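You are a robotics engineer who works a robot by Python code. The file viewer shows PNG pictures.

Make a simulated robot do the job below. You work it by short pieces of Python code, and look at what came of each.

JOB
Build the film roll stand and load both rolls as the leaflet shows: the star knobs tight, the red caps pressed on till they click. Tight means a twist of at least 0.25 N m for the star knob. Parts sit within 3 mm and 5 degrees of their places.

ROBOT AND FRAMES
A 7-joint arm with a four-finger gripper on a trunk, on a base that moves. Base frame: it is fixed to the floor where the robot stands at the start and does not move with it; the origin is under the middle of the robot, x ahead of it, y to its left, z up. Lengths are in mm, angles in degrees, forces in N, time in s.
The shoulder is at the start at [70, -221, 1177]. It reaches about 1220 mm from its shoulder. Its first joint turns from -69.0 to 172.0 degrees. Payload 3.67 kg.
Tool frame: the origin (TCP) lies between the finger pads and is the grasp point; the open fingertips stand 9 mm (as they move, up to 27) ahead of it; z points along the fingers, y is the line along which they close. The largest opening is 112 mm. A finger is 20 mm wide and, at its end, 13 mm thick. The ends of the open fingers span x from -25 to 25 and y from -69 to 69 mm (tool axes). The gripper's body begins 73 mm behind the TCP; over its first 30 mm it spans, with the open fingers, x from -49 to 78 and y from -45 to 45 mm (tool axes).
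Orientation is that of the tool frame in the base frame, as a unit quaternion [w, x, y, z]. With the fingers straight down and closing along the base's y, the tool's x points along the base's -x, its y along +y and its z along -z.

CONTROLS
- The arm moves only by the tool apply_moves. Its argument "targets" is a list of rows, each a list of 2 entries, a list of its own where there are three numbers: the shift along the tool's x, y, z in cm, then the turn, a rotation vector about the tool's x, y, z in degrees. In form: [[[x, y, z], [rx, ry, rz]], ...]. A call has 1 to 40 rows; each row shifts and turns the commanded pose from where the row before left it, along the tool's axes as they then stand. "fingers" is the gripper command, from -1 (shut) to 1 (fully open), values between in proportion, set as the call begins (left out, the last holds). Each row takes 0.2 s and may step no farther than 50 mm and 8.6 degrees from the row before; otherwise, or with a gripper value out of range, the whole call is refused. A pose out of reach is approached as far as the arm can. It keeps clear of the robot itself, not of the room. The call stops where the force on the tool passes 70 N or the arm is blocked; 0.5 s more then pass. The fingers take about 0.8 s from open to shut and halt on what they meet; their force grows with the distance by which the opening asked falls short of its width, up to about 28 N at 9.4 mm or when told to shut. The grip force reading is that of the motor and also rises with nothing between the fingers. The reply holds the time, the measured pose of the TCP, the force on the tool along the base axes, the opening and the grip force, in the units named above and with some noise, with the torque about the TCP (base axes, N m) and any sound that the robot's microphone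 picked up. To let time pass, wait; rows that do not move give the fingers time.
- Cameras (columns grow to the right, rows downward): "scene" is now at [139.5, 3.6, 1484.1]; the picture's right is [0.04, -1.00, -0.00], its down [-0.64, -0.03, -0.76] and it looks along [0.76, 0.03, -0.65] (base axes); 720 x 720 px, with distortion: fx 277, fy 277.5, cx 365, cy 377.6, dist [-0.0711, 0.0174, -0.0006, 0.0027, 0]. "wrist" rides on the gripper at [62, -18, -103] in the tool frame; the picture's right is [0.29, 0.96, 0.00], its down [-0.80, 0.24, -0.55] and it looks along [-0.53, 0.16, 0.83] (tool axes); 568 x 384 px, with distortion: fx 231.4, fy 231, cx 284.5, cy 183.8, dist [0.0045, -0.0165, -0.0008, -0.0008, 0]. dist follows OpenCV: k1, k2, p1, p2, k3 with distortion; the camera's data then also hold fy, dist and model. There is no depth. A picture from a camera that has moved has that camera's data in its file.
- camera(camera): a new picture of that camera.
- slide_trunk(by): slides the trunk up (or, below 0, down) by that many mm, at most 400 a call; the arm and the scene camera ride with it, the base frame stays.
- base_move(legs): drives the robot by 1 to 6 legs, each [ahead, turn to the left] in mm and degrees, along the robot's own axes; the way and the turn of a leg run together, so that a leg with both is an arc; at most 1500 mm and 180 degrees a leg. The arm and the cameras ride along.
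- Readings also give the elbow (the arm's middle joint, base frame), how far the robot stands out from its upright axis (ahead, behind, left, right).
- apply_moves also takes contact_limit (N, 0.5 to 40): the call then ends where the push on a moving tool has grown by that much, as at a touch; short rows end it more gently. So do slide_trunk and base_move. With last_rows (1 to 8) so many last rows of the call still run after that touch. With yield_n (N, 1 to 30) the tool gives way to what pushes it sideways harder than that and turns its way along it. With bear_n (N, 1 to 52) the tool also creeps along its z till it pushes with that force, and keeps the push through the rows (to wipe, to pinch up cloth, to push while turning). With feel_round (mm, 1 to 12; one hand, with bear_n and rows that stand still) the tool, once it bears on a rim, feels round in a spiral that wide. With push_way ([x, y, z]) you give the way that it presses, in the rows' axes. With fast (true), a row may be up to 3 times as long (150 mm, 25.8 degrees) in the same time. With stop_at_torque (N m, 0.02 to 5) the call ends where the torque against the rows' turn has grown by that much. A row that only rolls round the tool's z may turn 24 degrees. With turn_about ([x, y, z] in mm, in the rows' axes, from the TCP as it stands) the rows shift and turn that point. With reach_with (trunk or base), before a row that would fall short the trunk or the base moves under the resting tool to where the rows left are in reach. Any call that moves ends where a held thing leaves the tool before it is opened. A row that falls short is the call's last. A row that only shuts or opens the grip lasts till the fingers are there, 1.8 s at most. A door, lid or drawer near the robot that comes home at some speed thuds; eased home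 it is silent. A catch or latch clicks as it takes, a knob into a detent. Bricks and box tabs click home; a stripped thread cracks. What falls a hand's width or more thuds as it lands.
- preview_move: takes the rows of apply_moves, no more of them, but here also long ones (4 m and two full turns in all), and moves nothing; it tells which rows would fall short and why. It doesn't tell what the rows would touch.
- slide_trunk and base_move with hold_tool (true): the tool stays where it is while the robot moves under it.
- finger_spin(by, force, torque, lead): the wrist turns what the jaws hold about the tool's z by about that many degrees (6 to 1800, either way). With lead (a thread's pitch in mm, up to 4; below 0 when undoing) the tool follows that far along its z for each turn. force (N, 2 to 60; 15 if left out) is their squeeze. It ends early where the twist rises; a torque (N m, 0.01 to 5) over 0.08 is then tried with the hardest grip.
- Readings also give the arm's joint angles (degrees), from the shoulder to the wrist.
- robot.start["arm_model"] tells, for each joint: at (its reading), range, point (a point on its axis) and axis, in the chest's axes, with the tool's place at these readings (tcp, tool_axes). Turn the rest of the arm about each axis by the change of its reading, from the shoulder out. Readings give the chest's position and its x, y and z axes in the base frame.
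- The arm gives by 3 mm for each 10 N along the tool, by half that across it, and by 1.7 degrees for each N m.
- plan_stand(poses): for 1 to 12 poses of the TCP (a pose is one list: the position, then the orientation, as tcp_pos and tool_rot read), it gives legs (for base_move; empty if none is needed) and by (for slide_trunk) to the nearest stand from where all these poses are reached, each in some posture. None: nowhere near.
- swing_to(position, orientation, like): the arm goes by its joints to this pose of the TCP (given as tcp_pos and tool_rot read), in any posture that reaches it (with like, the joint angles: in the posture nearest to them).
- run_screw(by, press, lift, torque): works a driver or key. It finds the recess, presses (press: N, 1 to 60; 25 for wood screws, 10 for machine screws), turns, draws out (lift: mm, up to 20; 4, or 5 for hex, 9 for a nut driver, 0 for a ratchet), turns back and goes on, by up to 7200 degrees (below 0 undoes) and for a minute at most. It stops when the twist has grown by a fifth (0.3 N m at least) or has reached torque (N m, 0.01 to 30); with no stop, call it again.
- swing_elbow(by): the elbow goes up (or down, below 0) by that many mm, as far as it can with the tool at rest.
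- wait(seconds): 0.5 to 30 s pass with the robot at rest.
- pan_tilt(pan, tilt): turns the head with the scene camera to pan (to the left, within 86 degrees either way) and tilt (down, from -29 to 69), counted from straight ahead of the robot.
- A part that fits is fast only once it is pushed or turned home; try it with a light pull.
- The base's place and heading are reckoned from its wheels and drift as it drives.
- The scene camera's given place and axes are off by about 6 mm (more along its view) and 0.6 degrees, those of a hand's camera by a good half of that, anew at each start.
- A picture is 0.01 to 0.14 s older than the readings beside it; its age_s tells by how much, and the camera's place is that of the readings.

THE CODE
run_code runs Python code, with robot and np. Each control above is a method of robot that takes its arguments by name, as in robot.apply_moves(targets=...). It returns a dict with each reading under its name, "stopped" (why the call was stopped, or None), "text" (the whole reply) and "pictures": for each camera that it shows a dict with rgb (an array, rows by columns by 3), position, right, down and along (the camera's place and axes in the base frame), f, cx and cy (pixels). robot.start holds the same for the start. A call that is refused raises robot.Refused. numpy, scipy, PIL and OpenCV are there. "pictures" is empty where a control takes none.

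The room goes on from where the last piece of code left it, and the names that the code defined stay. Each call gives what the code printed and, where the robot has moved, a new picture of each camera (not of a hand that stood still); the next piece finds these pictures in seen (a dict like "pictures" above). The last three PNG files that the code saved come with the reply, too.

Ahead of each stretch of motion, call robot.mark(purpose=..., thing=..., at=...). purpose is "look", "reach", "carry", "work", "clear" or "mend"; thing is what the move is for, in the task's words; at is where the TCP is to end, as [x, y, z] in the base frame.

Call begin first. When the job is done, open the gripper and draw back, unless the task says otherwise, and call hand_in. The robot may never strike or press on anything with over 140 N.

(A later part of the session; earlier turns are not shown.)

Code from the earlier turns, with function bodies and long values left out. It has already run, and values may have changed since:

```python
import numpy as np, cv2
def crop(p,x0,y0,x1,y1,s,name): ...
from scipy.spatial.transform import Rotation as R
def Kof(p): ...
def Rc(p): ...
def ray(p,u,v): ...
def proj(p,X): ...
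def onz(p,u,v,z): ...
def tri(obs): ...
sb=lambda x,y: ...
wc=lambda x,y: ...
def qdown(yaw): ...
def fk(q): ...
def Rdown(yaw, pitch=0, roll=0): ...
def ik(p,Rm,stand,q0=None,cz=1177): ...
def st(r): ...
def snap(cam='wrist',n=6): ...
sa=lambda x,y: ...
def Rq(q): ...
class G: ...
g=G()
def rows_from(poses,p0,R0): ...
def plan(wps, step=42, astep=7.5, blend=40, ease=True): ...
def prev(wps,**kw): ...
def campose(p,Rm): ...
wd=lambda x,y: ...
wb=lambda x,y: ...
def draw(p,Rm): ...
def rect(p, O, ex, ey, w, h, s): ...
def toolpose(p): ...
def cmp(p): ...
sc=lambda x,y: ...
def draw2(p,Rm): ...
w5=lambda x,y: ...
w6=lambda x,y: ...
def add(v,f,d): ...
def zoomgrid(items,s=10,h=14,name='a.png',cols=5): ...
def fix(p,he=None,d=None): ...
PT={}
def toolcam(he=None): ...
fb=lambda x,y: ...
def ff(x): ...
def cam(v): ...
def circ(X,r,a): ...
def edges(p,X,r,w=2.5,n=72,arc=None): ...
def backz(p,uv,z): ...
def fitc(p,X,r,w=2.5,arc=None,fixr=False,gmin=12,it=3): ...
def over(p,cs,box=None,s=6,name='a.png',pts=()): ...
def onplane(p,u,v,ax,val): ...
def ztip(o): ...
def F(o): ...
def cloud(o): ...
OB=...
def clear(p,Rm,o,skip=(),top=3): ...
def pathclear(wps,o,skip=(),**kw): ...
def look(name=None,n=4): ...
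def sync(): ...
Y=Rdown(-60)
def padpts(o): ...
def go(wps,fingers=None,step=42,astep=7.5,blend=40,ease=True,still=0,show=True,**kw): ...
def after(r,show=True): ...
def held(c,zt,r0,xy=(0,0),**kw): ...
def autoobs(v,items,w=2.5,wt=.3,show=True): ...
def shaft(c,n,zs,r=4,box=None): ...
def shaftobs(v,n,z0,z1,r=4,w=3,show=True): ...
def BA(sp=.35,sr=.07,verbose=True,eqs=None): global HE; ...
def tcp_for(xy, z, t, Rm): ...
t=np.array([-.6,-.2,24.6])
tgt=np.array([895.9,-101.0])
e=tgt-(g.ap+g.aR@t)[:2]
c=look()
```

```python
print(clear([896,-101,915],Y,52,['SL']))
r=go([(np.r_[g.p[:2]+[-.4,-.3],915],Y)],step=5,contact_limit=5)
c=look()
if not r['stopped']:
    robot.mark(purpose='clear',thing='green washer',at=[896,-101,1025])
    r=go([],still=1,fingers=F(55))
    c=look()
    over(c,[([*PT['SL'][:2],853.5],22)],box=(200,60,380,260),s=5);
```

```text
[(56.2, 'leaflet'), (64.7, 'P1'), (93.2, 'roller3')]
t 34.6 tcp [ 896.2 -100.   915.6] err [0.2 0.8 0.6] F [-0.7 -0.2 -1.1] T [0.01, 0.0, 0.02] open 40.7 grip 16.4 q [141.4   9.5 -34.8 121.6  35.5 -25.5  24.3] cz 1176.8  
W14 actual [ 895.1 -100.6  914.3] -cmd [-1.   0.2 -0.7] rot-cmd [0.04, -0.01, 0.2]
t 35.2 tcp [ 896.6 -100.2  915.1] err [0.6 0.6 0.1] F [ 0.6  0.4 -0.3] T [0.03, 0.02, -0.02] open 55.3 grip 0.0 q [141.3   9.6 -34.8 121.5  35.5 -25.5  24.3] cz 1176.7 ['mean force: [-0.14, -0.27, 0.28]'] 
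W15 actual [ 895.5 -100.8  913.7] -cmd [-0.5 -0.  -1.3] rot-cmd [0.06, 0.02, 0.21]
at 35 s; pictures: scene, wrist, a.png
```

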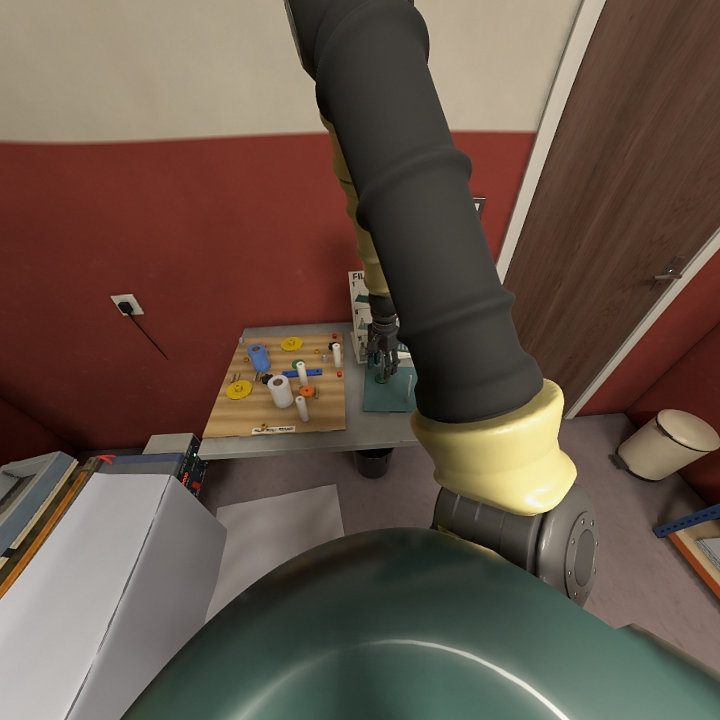

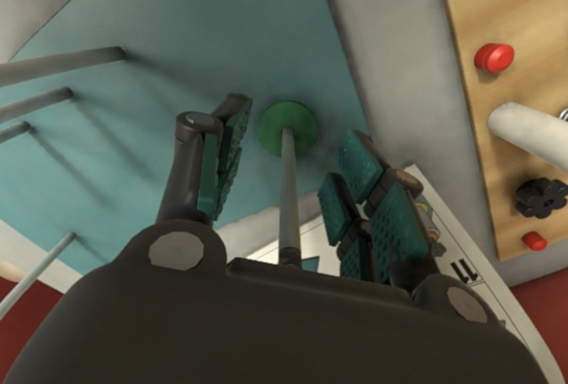

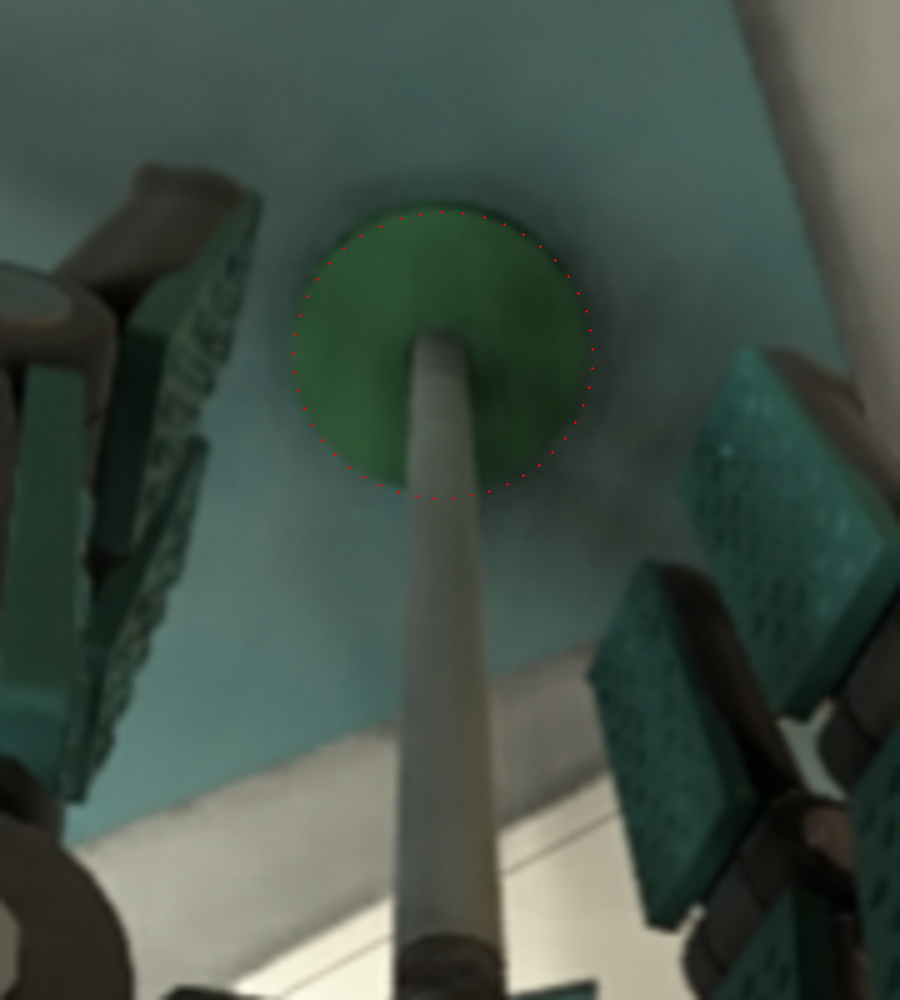

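```python
g.R=R.from_euler('z',.19,degrees=True).as_matrix()@g.R;g.p=g.p+[-.5,-.1,-.5]
_plan0=plan
def plan(wps,step=42,astep=7.5,blend=40,ease=True):
    if ease!='soft': return _plan0(wps,step,astep,blend,ease)
    fine=_plan0(wps,step/40,astep/40,blend,False);tot=len(fine)/40
    tail=[x for x in (.62,.36,.18,.08,.03)]
    tail=[x for x in tail if x*step>.6]
    while tail and sum(tail)>tot*.8: tail=tail[1:]
    rest=tot-sum(tail);mx=1 if len(tail)>=4 else min(1,tail[0]*2.2 if tail else 1)
    N=max(1,int(np.ceil(rest/mx+.45)));w=np.ones(N);w[0]=.55 if N>1 else 1;w=w/w.sum()*rest
    ss=np.cumsum(np.r_[w,tail])*40
    allp=[(g.p,g.R)]+fine;out=[]
    for x in ss:
        x=min(x,len(fine));i=min(int(x),len(fine)-1);f=x-i
        out.append((allp[i][0]*(1-f)+allp[i+1][0]*f,allp[i][1]@R.from_rotvec(f*R.from_matrix(allp[i][1].T@allp[i+1][1]).as_rotvec()).as_matrix()))
    return out
def pix(v,u,w,z): return onz(cam(v),u,w,z)
for n,obs in {'red1':[('W10',403,44),('W13',428,46),('W5',514,164),('W15',496,58)],'red2':[('W10',456,171),('W13',483,193),('W6',353,260),('W15',537,242)],'spring2':[('W10',467,80),('W2',192,200)],'knob2':[('W10',452,136),('W3',453.2,108.7),('W13',482,155)],'spring1':[('W2',333,273),('W6',512,279)],'cone2':[('W6',496,262.4)],'collar3':[('W2',332,234.5)],'flangeA':[('W2',359.3,180)]}.items():
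    print(n,tri([(cam(v),u,w) for v,u,w in obs]) if len(obs)>1 else pix(*obs[0],{'cone2':868.5,'collar3':855.4,'flangeA':868.7}[n]))
over(cam('W2'),[([*PT['flangeB'][:2],852],36),([*PT['flangeB'][:2],868.7],12)],s=10);
```

```text
red1 (array([945.9,  26.1, 857. ]), [0.6, 0.6, 0.1, 0.1])
red2 (array([1155.9,    7.7,  854.7]), [0.8, 0.6, 0.9, 0.7])
spring2 (array([1030.7,   63.1,  865.5]), [1.7, 1.7])
knob2 (array([1087.2,   22.3,  864.8]), [0.5, 0.7, 0.8])
spring1 (array([1217.5,  355. ,  864.4]), [0.5, 0.5])
cone2 [1152.5  283.4  868.5]
collar3 [1105.4  331.7  855.4]
flangeA [962.6 346.6 868.7]
at 35 s; pictures: a.png
```

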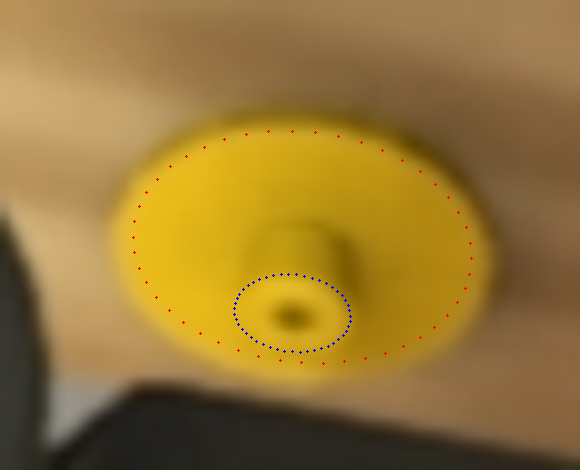

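```python
OB.update(red1=[945.9,26.1,8,862],red2=[1155.9,7.7,8,862],spring2=[1030.7,63.1,9,872],knob2=[1087.2,22.3,19,868],spring1=[1217.5,355,9,872],cone2=[1152.5,283.4,21,868.5],collar3=[1105.4,331.7,8.5,855.4],flangeA=[962.6,346.6,40,852],flangeAh=[962.6,346.6,12,869],flangeB=[1151.9,168.2,40,852])
for i,a in enumerate(np.linspace(-.05,1.05,12)):OB['bar%d'%i]=[*(PT['barR']*(1-a)+PT['barL']*a)[:2],11,856]
def yawscan(xy,z,o,skip,ys=range(-120,70,15)):
    print([(y,clear([*xy,z],Rdown(y),o,skip,1)[0]) for y in ys])
W=PT['green2'][:2].copy();yawscan(W,874,55,['green2'])
Y=Rdown(-15)
wp=[([*g.p[:2],1030],None),([*W,1030],Y),([*W,890],Y)]
print(pathclear(wp,55,blend=45,ease='soft'))
```

```text
[(-120, (-7.7, 'bar6')), (-105, (-5.5, 'bar5')), (-90, (-7.0, 'bar9')), (-75, (-7.7, 'bar8')), (-60, (-6.3, 'bar7')), (-45, (-5.4, 'bar5')), (-30, (0.0, 'bar4')), (-15, (8.7, 'bar4')), (0, (6.0, 'bar11')), (15, (-2.1, 'bar10')), (30, (-6.1, 'bar9')), (45, (-6.5, 'bar7')), (60, (-7.7, 'bar6'))]
[(12.1, 'bar4'), (12.3, 'bar3'), (12.8, 'bar5'), (18.4, 'SL')]
at 35 s; pictures: none, as the robot has not moved
```

```python
Y=Rdown(-10)
robot.mark(purpose='reach',thing='green washer',at=[*W,874])
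wp=[([*g.p[:2],1035],None),([*W,1035],Y),([*W,890],Y)]
r=go(wp,blend=45,ease='soft')
c=look()
X,r_,e,k=fitc(c,PT['green2'],4.8,w=4);print(X,r_,e,k,'in tool',g.aR.T@(X-g.ap))
over(c,[(X,r_),(X,22.)],box=(200,80,380,230),s=6,pts=g.ap+padpts(r['opening'])@g.aR.T);
```

```text
t 39.1 tcp [1037.5  154.9  891. ] err [1.3 0.7 1. ] F [-0.2 -0.2 -0.2] T [0.01, 0.01, 0.06] open 55.3 grip 0.0 q [128.7   0.5 -17.9  95.5  23.6 -36.8   9.8] cz 1176.4  
W16 actual [1036.9  155.6  889.9] -cmd [ 0.7  1.4 -0.1] rot-cmd [0.3, -0.08, -0.24]
[1038.2  154.6  850.5] 4.046098369896029 0.05360065257207691 72 in tool [-1.4 -1.  39.4]
at 39 s; pictures: scene, wrist, a.png
```

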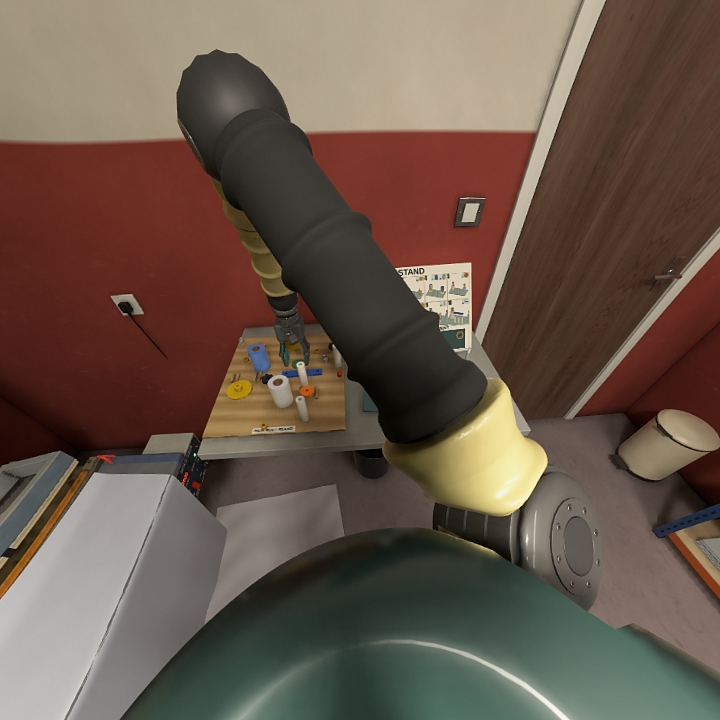

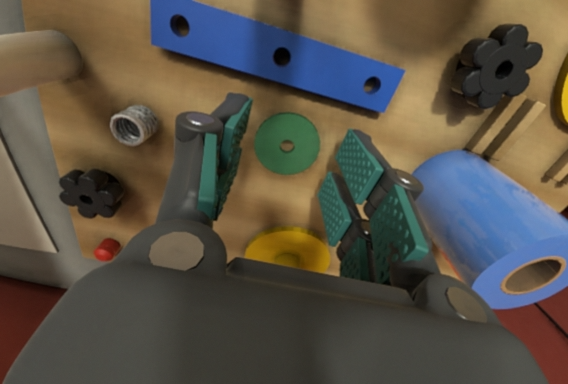

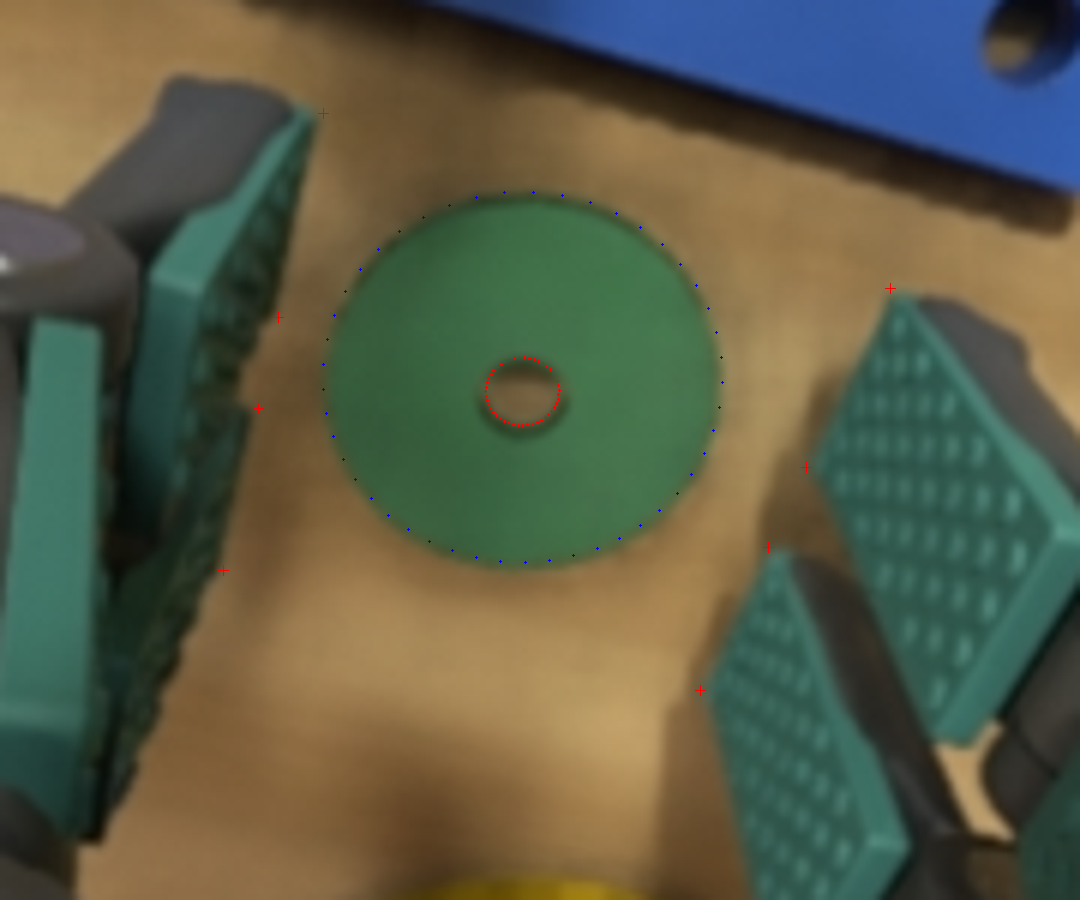

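```python
W=np.array([1038.6,154.4])
r=go([([*W,877.5],Y)],step=10,ease=False)
r=go([([*W,870],Y)],step=1,ease=False,contact_limit=2.5)
c=look()
X,r_,e,k=fitc(c,[*W,g.ap[2]-22.7],22.);print(X,r_,e,k,'in tool',g.aR.T@(X-g.ap))
over(c,[(X,r_),(X,4.8)],box=(200,80,380,230),s=6,pts=g.ap+padpts(r['opening'])@g.aR.T);
```

```text
t 39.7 tcp [1038.8  155.2  877.6] err [0.2 0.8 0.1] F [-0.2  0.7 -0.2] T [0.01, 0.01, 0.0] open 55.3 grip 0.1 q [127.6   0.9 -17.7  95.   23.6 -36.2   9.7] cz 1176.4  
t 41.5 tcp [1040.5  155.9  874.2] err [1.9 1.5 0.4] F [-0.7  0.   1.4] T [-0.04, 0.0, -0.03] open 55.3 grip 0.1 q [127.2   0.9 -17.6  94.8  23.7 -35.9   9.8] cz 1176.4 ["stopped in row 6: the force on the tool changed by as much as was asked; the commanded pose now lies on the row's line, as far along as the tool got"] 
W17 actual [1040.3  154.   873.8] -cmd [ 1.7 -0.4  0. ] rot-cmd [0.23, -0.06, -0.24]
[1039.3  153.9  851.1] 22.331565123028472 0.20448209622143843 70 in tool [ 1.  -0.4 22.7]
at 41 s; pictures: scene, wrist, a.png
```

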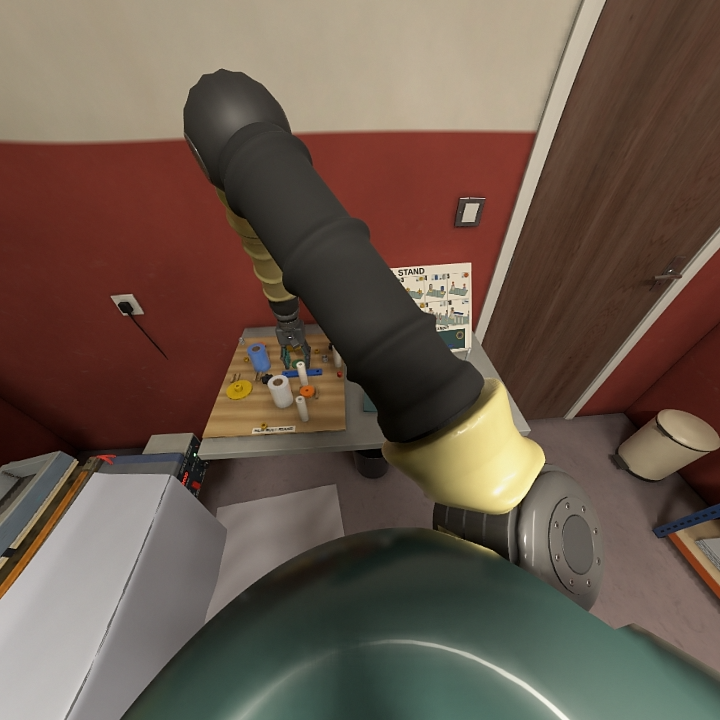

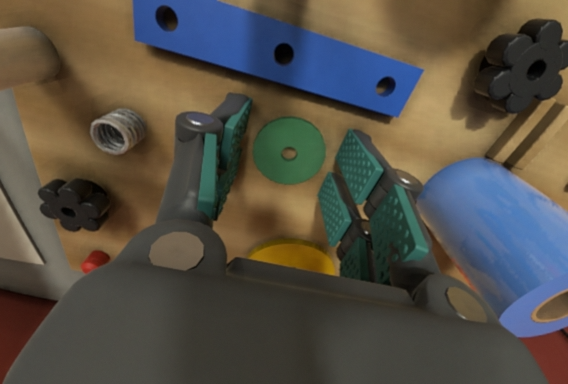

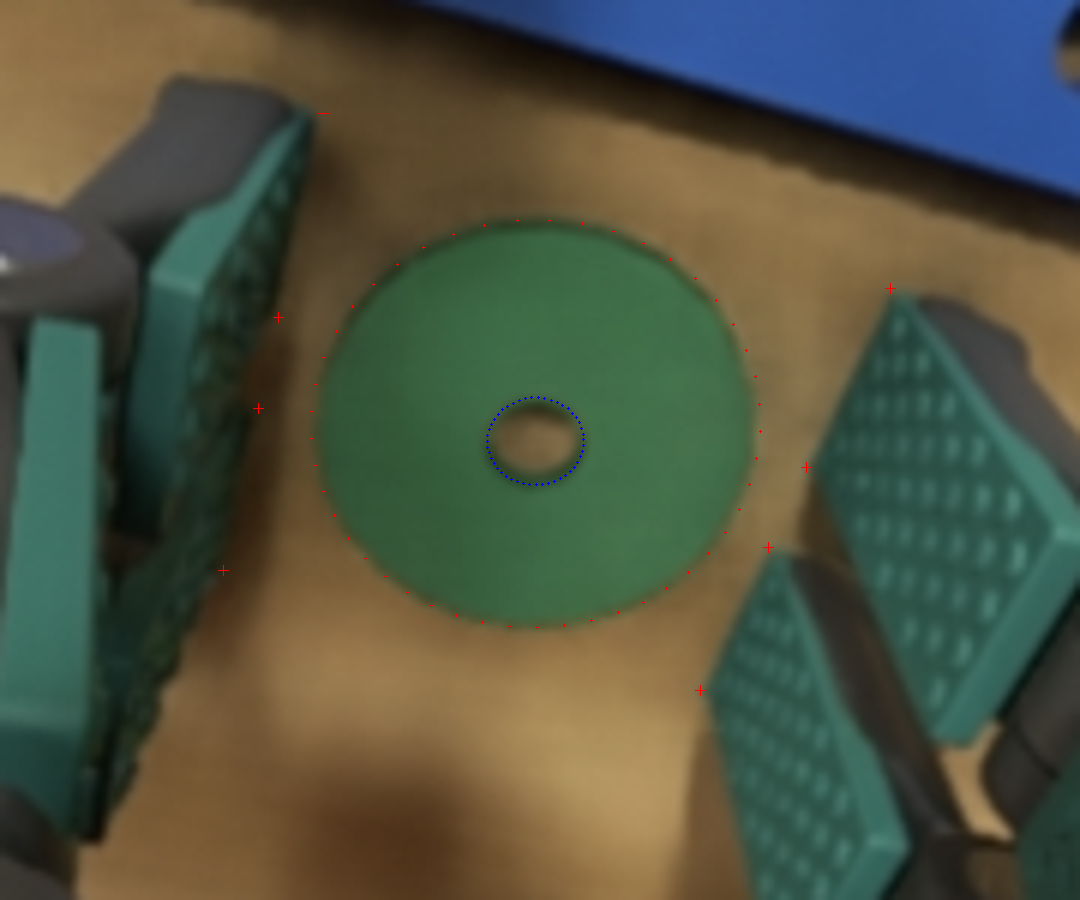

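```python
r=go([(g.p+[0,0,1.2],Y)],show=False)
r=go([],still=1,fingers=F(34.5))
c=look();Xo,ro,t=held(c,24.2,22.3);t=t-[.4,0,0]
OB.pop('green2')
tgt=PT['SR'][:2].copy()
robot.mark(purpose='carry',thing='green washer',at=[*tgt,915])
Y2=Rdown(-15)
wp=[([*g.p[:2],1045],None),(tcp_for(tgt,1045,t,Y2),Y2),(tcp_for(tgt,1014,t,Y2),Y2)]
print(pathclear(wp,41,blend=60,ease='soft'))
r=go(wp,blend=60,ease='soft');Y=Y2
c=look();Xo,ro,t=held(c,24.2,22.3);t=t-[.4,0,0]
print('miss',tgt-(g.ap+g.aR@t)[:2]);shaftobs(g.v,'SR',860,900)
over(c,[(g.ap+g.aR@t,4.8),(PT['SR'],3.3),(g.ap+g.aR@t,22)],box=(240,85,340,205),s=8);
```

```text
t 42.7 tcp [1039.   155.6  874.5] err [ 0.4  1.2 -0.5] F [ 0.7 -1.9  1.3] T [-0.05, 0.0, 0.04] open 39.9 grip 13.7 q [127.4   0.9 -17.6  94.9  23.6 -35.9   9.8] cz 1176.4 ['mean force: [0.14, -0.34, 0.84]'] 
W18 actual [1039.4  155.4  873.7] -cmd [ 0.8  1.  -1.3] rot-cmd [0.2, -0.08, -0.28]
held [-0.09, -0.82, 24.2] r 22.64 res 0.22 60
[(17.4, 'SR'), (19.9, 'bar4'), (20.0, 'bar5'), (20.1, 'bar10')]
t 47.5 tcp [ 826.9 -339.1 1014.6] err [-0.5  1.4  0.6] F [-0.3  0.   0.3] T [-0.01, -0.04, 0.0] open 39.9 grip 13.4 q [159.3  19.9 -59.5 120.8  15.  -33.2 -28.2] cz 1176.5  
W19 actual [ 826.7 -339.5 1013.2] -cmd [-0.6  1.  -0.8] rot-cmd [0.24, 0.3, -0.02]
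held [-0.06, -0.18, 24.2] r 22.56 res 0.15 63
miss [ 0.6 -1.7]
W19 SR off -0.71 sd 0.05 width 8.14 d [ 0.  -0.7]
at 48 s; pictures: scene, wrist, a.png
```

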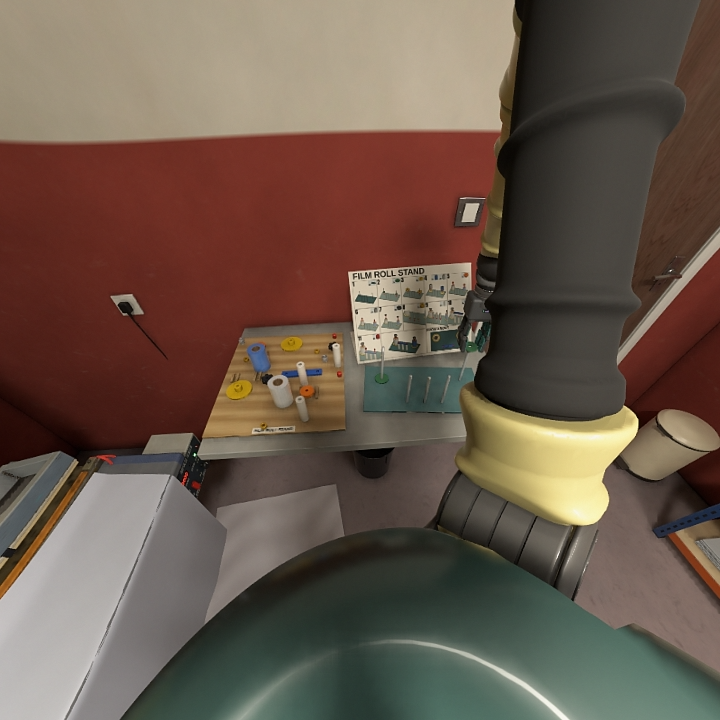

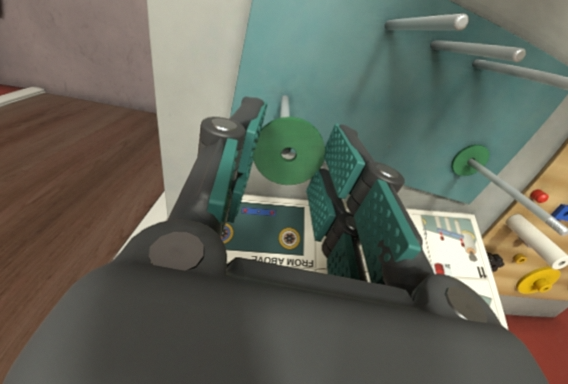

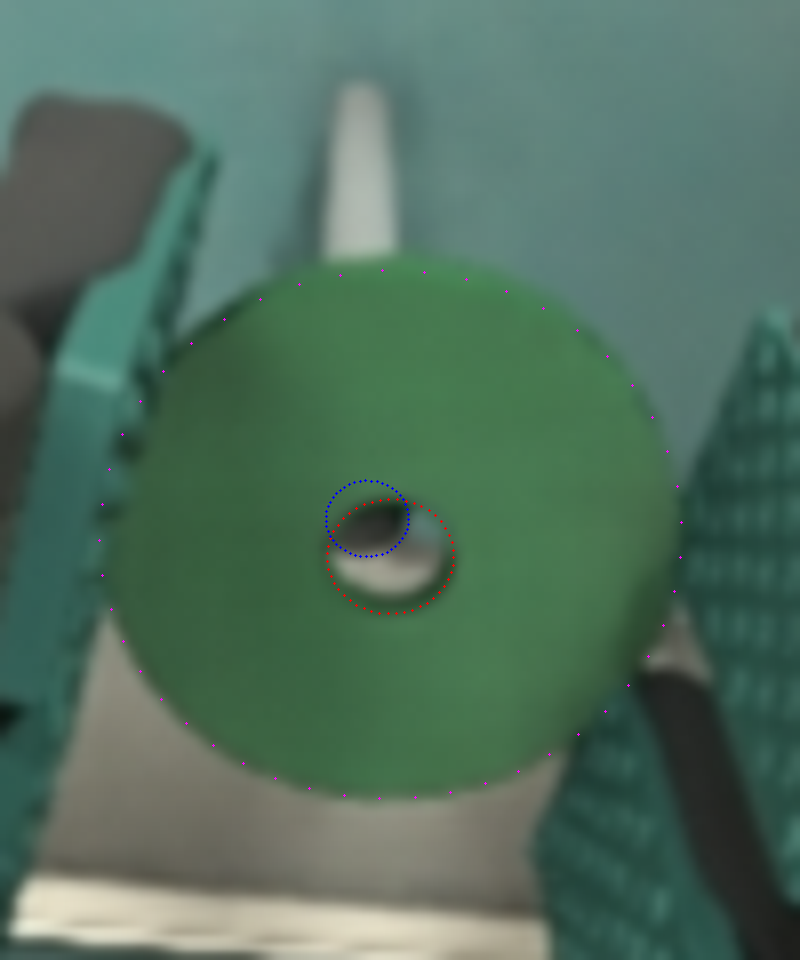

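```python
def thread(e,dz=12,lim=3,step=1.4):
    e=np.array(e,float)
    return go([(g.p+[*e,-1.2],None),(g.p+[*e,-dz],None)],step=step,ease=False,blend=.3,contact_limit=lim)
r=thread([.3,-1.6],13)
c=look();print('miss',tgt-(g.ap+g.aR@t)[:2])
if not r['stopped']:
    r=go([(np.r_[g.p[:2],916],Y)],step=5,contact_limit=5)
    c=look()
    if not r['stopped']:
        robot.mark(purpose='clear',thing='green washer',at=[*tgt,1030])
        r=go([],still=1,fingers=F(55))
        c=look()
over(c,[([*PT['SR'][:2],853.5],22)],box=(200,60,380,260),s=5);
```

```text
t 50.1 tcp [ 826.1 -342.2  999.9] err [-1.6 -0.1 -1.1] F [ 0.2  0.7 -0.3] T [-0.01, 0.01, 0.0] open 39.9 grip 13.5 q [158.8  21.3 -59.2 120.7  15.  -31.8 -28.5] cz 1176.5  
W20 actual [ 827.2 -342.1  999.6] -cmd [-0.4 -0.  -1.4] rot-cmd [0.22, 0.24, 0.01]
miss [0.1 0.9]
t 54.2 tcp [ 827.9 -339.7  915. ] err [ 0.2  2.4 -1. ] F [ 0.7 -1.  -0.5] T [0.03, 0.0, 0.01] open 39.9 grip 14.2 q [154.8  29.  -55.4 121.   15.5 -22.4 -28.8] cz 1178.5  
W21 actual [ 827.5 -340.2  914.1] -cmd [-0.2  1.8 -1.9] rot-cmd [0.01, 0.04, -0.08]
t 54.9 tcp [ 828.  -339.4  914.8] err [ 0.3  2.7 -1.2] F [-0.4 -0.3 -1. ] T [-0.07, 0.01, -0.01] open 55.3 grip 0.1 q [154.8  29.  -55.4 121.   15.5 -22.4 -28.8] cz 1178.5 ['mean force: [-0.03, -0.27, 0.22]'] 
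W22 actual [ 827.6 -339.9  913.9] -cmd [-0.1  2.2 -2.1] rot-cmd [0.04, 0.06, -0.08]
at 55 s; pictures: scene, wrist, a.png
```

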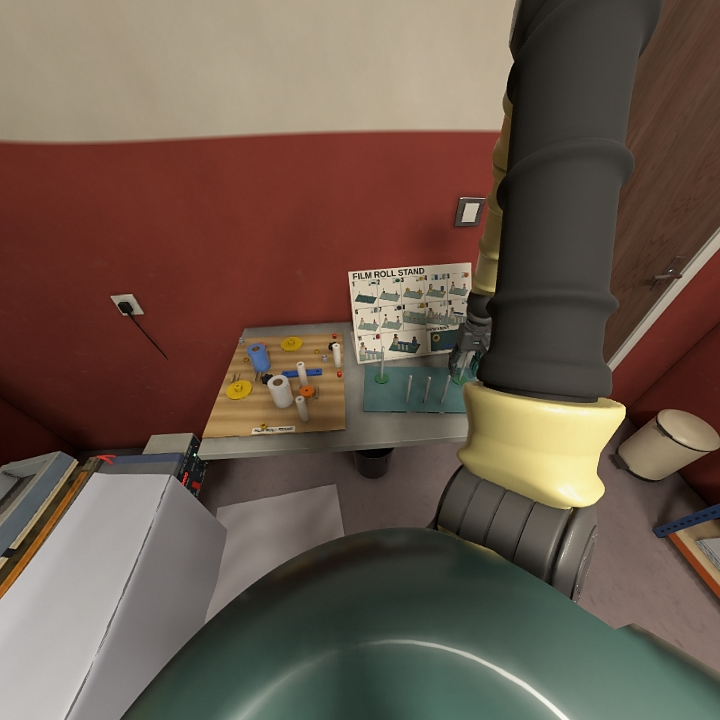

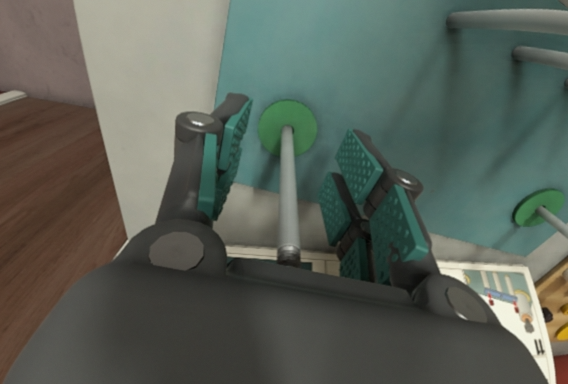

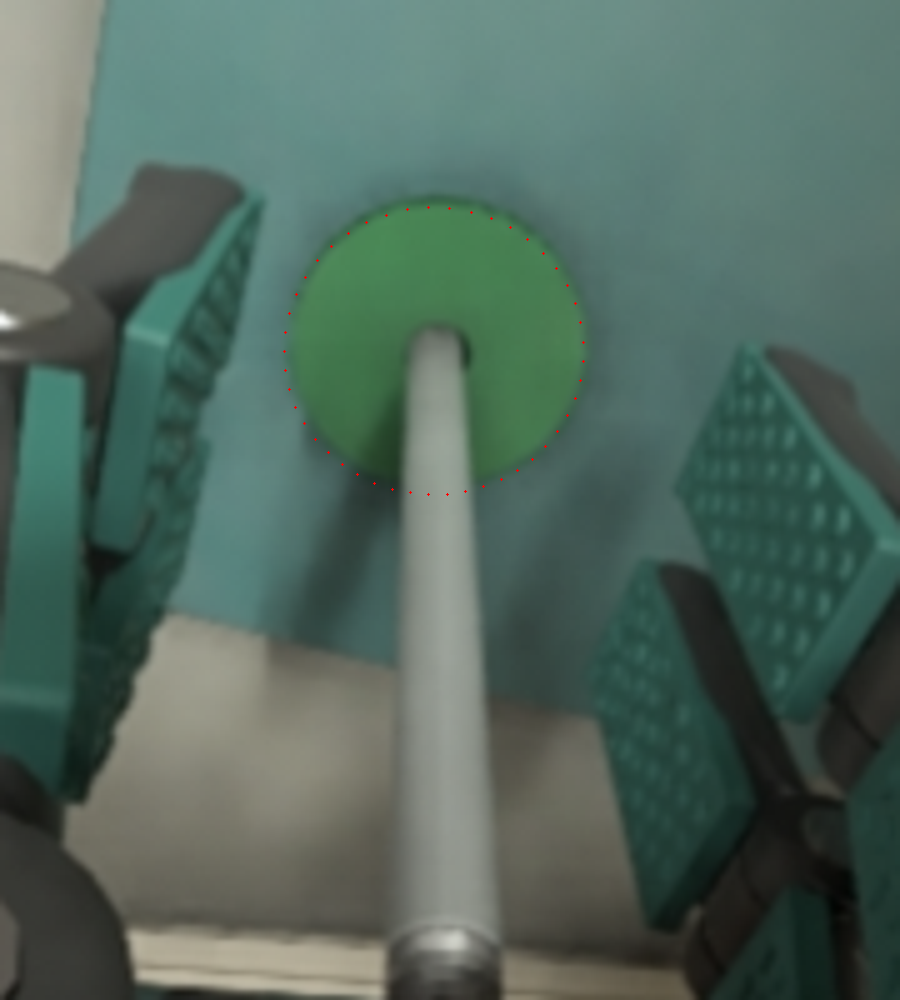

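```python
g.p=g.p+[0,.9,-1]
def approach(thing,xy,zh,Rm,o,zg,zs=1040,skip=(),blend=50,via=None,dry=False,zs0=None):
    wp=[([*g.p[:2],max(zs0 or zs,g.p[2]+1)],None)]+(via or [])+[([*xy,zs],Rm),([*xy,zh],Rm)]
    pc=pathclear(wp,max(o,g.r['opening']),skip,blend=blend,ease='soft');print('path',pc,'at grasp',clear([*xy,zg],Rm,o,skip))
    if dry: prev(wp,blend=blend,ease='soft');return
    robot.mark(purpose='reach',thing=thing,at=[float(xy[0]),float(xy[1]),float(zg)])
    r=go(wp,fingers=F(o),blend=blend,ease='soft');return look()
Y=Rdown(-12);W=np.array([962.6,346.6])
c=approach('yellow flange',W,905,Y,38,882,skip=['flangeA','flangeAh'])
X,r_,e,k=fitc(c,[*W,868.7],4.5,w=5);print(X,r_,e,k,'in tool',g.aR.T@(X-g.ap))
Xd,rd,e,k=fitc(c,[*X[:2],852],40,w=4);print(Xd,rd,e,k)
over(c,[(X,r_),(X,12),(Xd,rd)],box=(200,70,380,220),s=6,pts=g.ap+padpts(g.r['opening'])@g.aR.T);
```

```text
path [(19.4, 'SR'), (30.9, 'knob1'), (32.9, 'SL'), (52.0, 'blue')] at grasp [(37.4, 'knob1'), (45.8, 'blue'), (79.2, 'white')]
t 60.8 tcp [964.6 344.6 907. ] err [ 2. -2.  2.] F [ 0.  -0.2 -0.3] T [0.05, 0.01, -0.01] open 38.5 grip 0.1 q [130.  -11.   -7.4  92.8  20.9 -39.5  30.1] cz 1178.2  
W23 actual [965.3 345.3 905.9] -cmd [ 2.7 -1.3  0.9] rot-cmd [0.13, 0.34, -0.29]
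[964.3 347.8 868.7] 4.56233436769482 0.09637947148182535 72 in tool [ 1.3  2.2 37.2]
[964.6 347.8 852. ] 40.05073797469028 0.1069794485898754 54
at 61 s; pictures: scene, wrist, a.png
```

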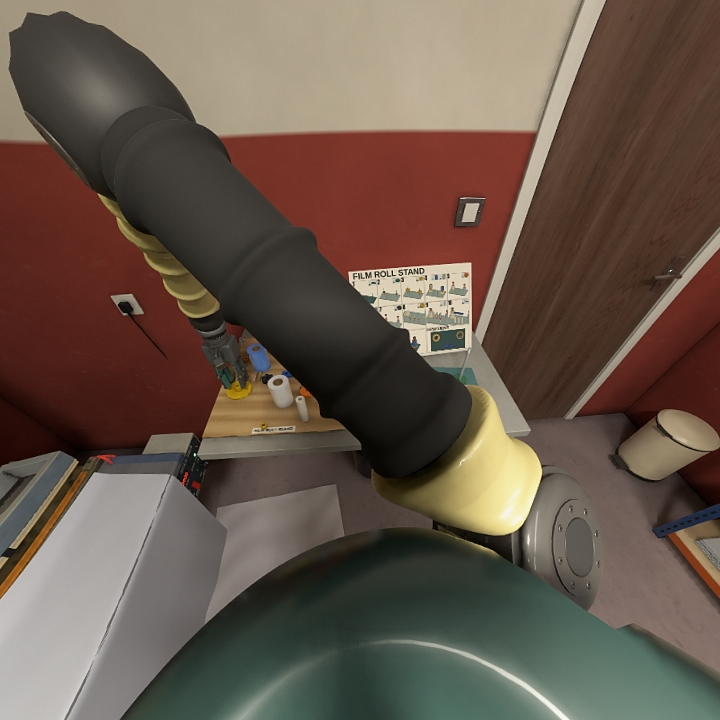

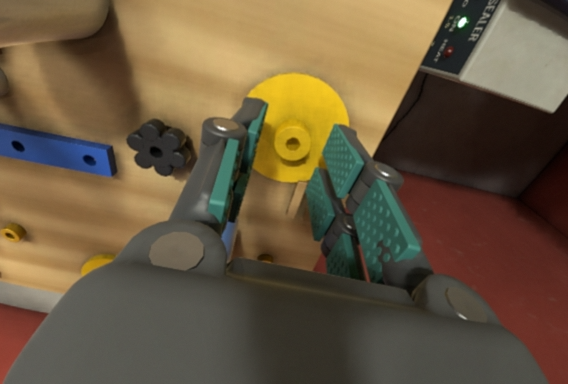

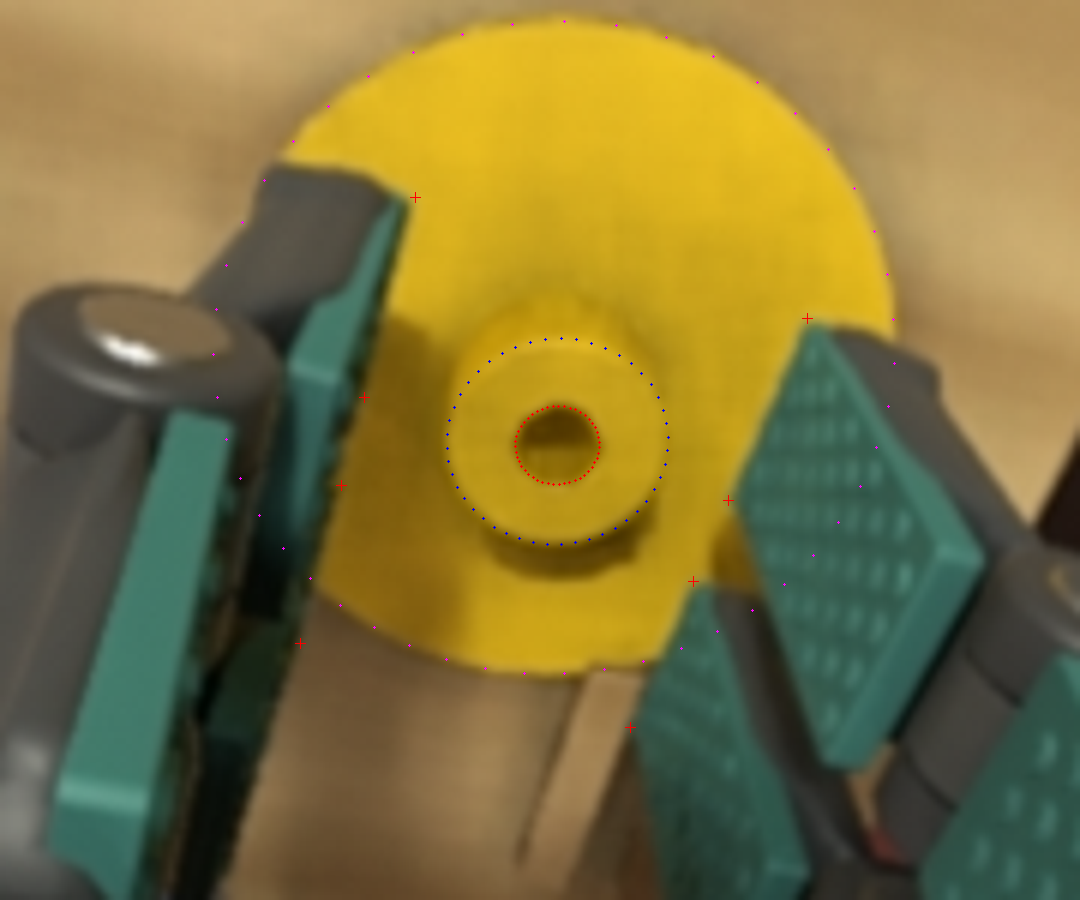

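```python
def grasp(xy,z,o,k=.6,step=12):
    off=(g.ap-g.p)*k
    r=go([(np.r_[xy,z]-off,None)],step=step,ease='soft',show=False)
    if r['stopped']: print('STOP',r['stopped']);return
    r=go([],still=1,fingers=F(o));return look()
c=grasp([964.4,347.8],881.5,14)
X,r_,t=held(c,g.ap[2]-868.7,4.55,w=4)
Xd,rd,td=held(c,g.ap[2]-852,40,t[:2],w=4)
over(c,[(X,r_),(X,12),(Xd,rd)],box=(200,70,380,220),s=6);
```

```text
t 63.0 tcp [963.7 347.8 883.2] err [ 0.9 -0.8  2.3] F [0.8 0.7 0.1] T [0.0, 0.01, -0.01] open 20.0 grip 14.1 q [128.  -11.2  -7.3  92.6  21.1 -37.4  30.2] cz 1178.2 ['mean force: [-0.18, -0.14, -0.04]'] 
W24 actual [964.6 347.8 883. ] -cmd [ 1.9 -0.8  2.1] rot-cmd [0.17, -0.21, -0.26]
held [-0.52, -0.27, 14.35] r 4.71 res 0.08 60
held [-0.76, -0.14, 31.05] r 40.53 res 0.12 48
at 63 s; pictures: scene, wrist, a.png
```

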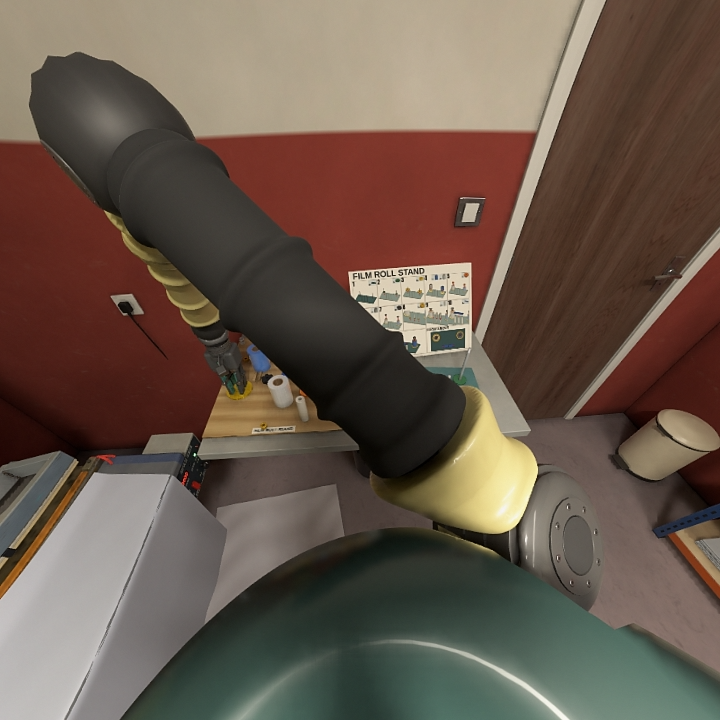

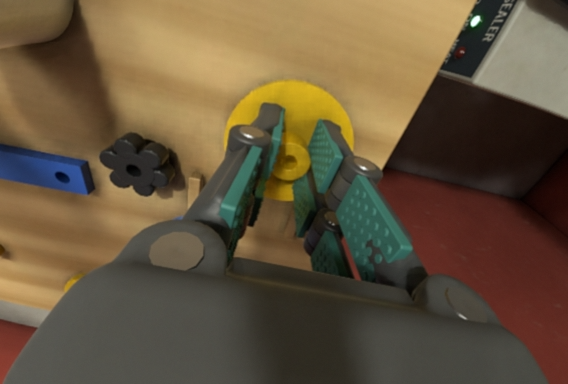

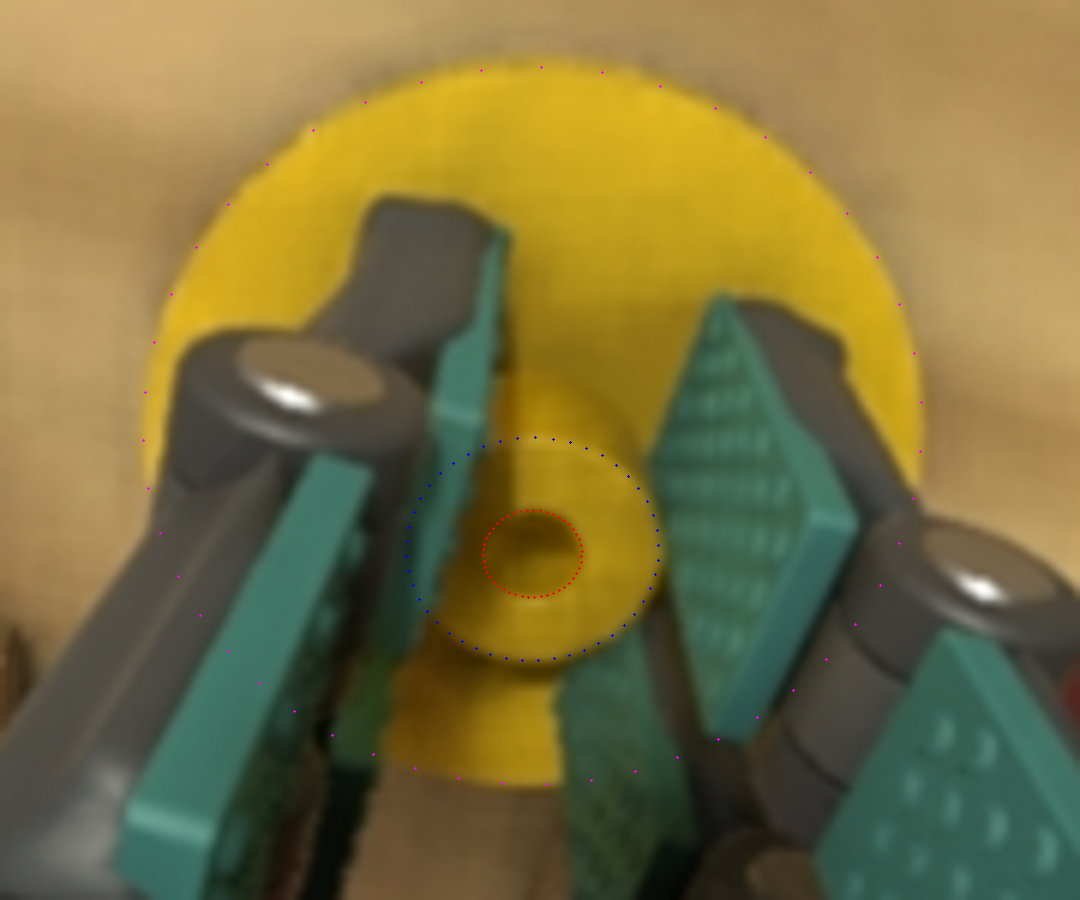

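```python
for v,n,a,b in [('W15','SL',875,940),('W22','SR',875,940),('W14','SL',915,950),('W21','SR',915,950),('W19','P3',865,940),('W19','P2',865,935),('W19','P1',865,930),('W19','SL',880,905),('W13','P1',865,940),('W13','P2',865,935),('W13','SR',860,920)]:shaftobs(v,n,a,b)
autoobs('W19',dict(P2=3.3,P3=3.3));autoobs('W13',dict(P1=3.3,P2=3.3,SR=3.4,roller3=4.5))
BA()
def carry(thing,tgt,zh,t,Rm,zend,zs=1050,o=25,blend=55,skip=(),via=None,slow=8,zs0=None):
    robot.mark(purpose='carry',thing=thing,at=[float(tgt[0]),float(tgt[1]),float(zend)])
    wp=[([*g.p[:2],zs0 or zs],None)]+(via or [])+[(tcp_for(tgt,zs,t,Rm),Rm),(tcp_for(tgt,zh+slow,t,Rm),Rm)]
    print('path',pathclear(wp,o,skip,blend=blend,ease='soft'))
    poses=plan(wp,42,7.5,blend,'soft')[:-2]
    a=poses[-1][0];b=tcp_for(tgt,zh,t,Rm);n=int(np.ceil(np.linalg.norm(b-a)/2.2))
    poses+=[(a+(b-a)*(i+1)/n,Rm) for i in range(n)]
    while poses:
        part,poses=poses[:40],poses[40:]
        r=robot.apply_moves(targets=rows_from(part,g.p,g.R));g.p,g.R=part[-1];after(r)
        assert not r['stopped'],r['stopped']
    return look()
OB.pop('flangeA');OB.pop('flangeAh')
t=np.array([-.3,-.2,35.3]);tgt=PT['SL'][:2].copy()
c=carry('yellow flange',tgt,981+35.3+3,t,Y,918,zs=1065)
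X,r_,th=held(c,14.0,4.55,w=3);Xd,rd,td=held(c,30.7,40,th[:2],w=3)
print('miss',tgt-(g.ap+g.aR@t)[:2])
```

```text
W15 SL off -0.43 sd 0.07 width 7.96 d [-0.3 -0.3]
W22 SR off 0.36 sd 0.07 width 7.94 d [-0.   0.4]
W14 SL off -0.35 sd 0.07 width 7.92 d [-0.2 -0.3]
W21 SR off 0.04 sd 0.05 width 8.03 d [-0.  0.]
W19 P3 off 0.86 sd 0.1 width 8.32 d [-0.9 -0.1]
W19 P2 off 0.7 sd 0.07 width 8.15 d [-0.7  0. ]
W19 P1 off 0.61 sd 0.04 width 7.98 d [-0.6  0.1]
W19 SL off 0.14 sd 0.12 width 8.03 d [-0.1  0.1]
W13 P1 off -1.04 sd 0.07 width 7.76 d [-0.8  0.6]
W13 P2 off -1.18 sd 0.05 width 7.7 d [-1.   0.6]
W13 SR off -1.88 sd 0.16 width 7.66 d [-1.9  0.1]
W19 P2 d [-0.6 -0.6  0. ] r 3.73 res 0.06 72 True
W19 P3 d [-0.8 -0.4  0. ] r 3.56 res 0.07 70 True
W13 P1 d [-0.7 -0.3  0. ] r 3.61 res 0.09 45 True
W13 P2 d [-1.8 -0.4  0. ] r 3.32 res 0.11 57 True
W13 SR d [-4.1 -0.5  0. ] r 6.3 res 0.21 38 False
W13 roller3 d [-0.2  0.   0. ] r 4.65 res 0.03 72 True
HE [-2.63, -2.27, 0.34, -0.12, -0.18, -0.29] sd [0.3, 0.22, 0.64, 0.08, 0.07, 0.05] rms px 0.34 fing [56.7  8.9]
big {('W5', 'P3'): [0.8, -1.8], ('W6', 'barL'): [0.2, -1.4]} {}
{'W10': [0.03, -0.53, -0.33, -0.05, 0.04, 0.01], 'W11': [-0.13, -0.15, 0.0, -0.02, 0.02, -0.01], 'W13': [0.35, -0.09, -0.24, -0.01, -0.06, 0.1], 'W14': [0.07, 0.08, -0.0, 0.0, -0.0, 0.0], 'W15': [0.1, 0.11, 0.0, 0.01, -0.01, 0.01], 'W19': [0.2, 0.31, 0.02, 0.06, -0.03, 0.01], 'W21': [-0.0, 0.02, -0.0, 0.0, 0.0, 0.0], 'W22': [0.01, -0.23, 0.0, -0.02, -0.0, -0.01]}
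{'collar1': [800.4, 269.9, 855.6], 'white': [884.8, 210.9, 927.7], 'cone1': [888.3, 137.2, 868.6], 'green2': [1036.1, 154.3, 850.6], 'flangeB': [1151.9, 168.2, 868.9], 'barM': [984.7, 145.7, 856.0], 'green1': [794.3, 83.5, 850.7], 'roller1': [801.9, 154.7, 931.7], 'roller2': [938.4, 142.2, 931.7], 'blue': [1056.5, 276.6, 927.1], 'collar2': [1084.8, 83.2, 855.6], 'barR': [977.1, 94.1, 855.8], 'barL': [994.8, 196.6, 855.8], 'knob1': [975.6, 255.0, 868.1], 'P3': [756.3, -245.2, 960.5], 'P2': [770.4, -195.3, 953.2], 'P1': [784.7, -145.6, 960.5], 'SR': [827.1, -341.4, 981.0], 'SL': [895.6, -101.4, 981.1], 'roller3': [998.4, 22.7, 931.8], 'plFL': [785.6, -15.2, 850.6], 'plBL': [965.5, -65.9, 850.6]}
path [(20.9, 'SL'), (46.6, 'knob1'), (53.5, 'blue'), (87.2, 'white')]
t 68.1 tcp [ 897.1 -102.1 1019.4] err [ 1.7 -0.9  0.1] F [-0.3 -0.9 -0.1] T [0.03, 0.01, 0.03] open 20.0 grip 13.9 q [157.   13.3 -32.6 121.5   3.6 -32.    4.9] cz 1178.6  
W25 actual [ 895.5 -101.9 1018.9] -cmd [ 0.1 -0.8 -0.4] rot-cmd [0.09, -0.07, -0.28]
held [-0.32, -0.14, 14.0] r 4.68 res 0.09 72
held [-0.22, -0.7, 30.7] r 40.56 res 0.22 44
miss [-0.1  0.7]
at 68 s; pictures: scene, wrist
```

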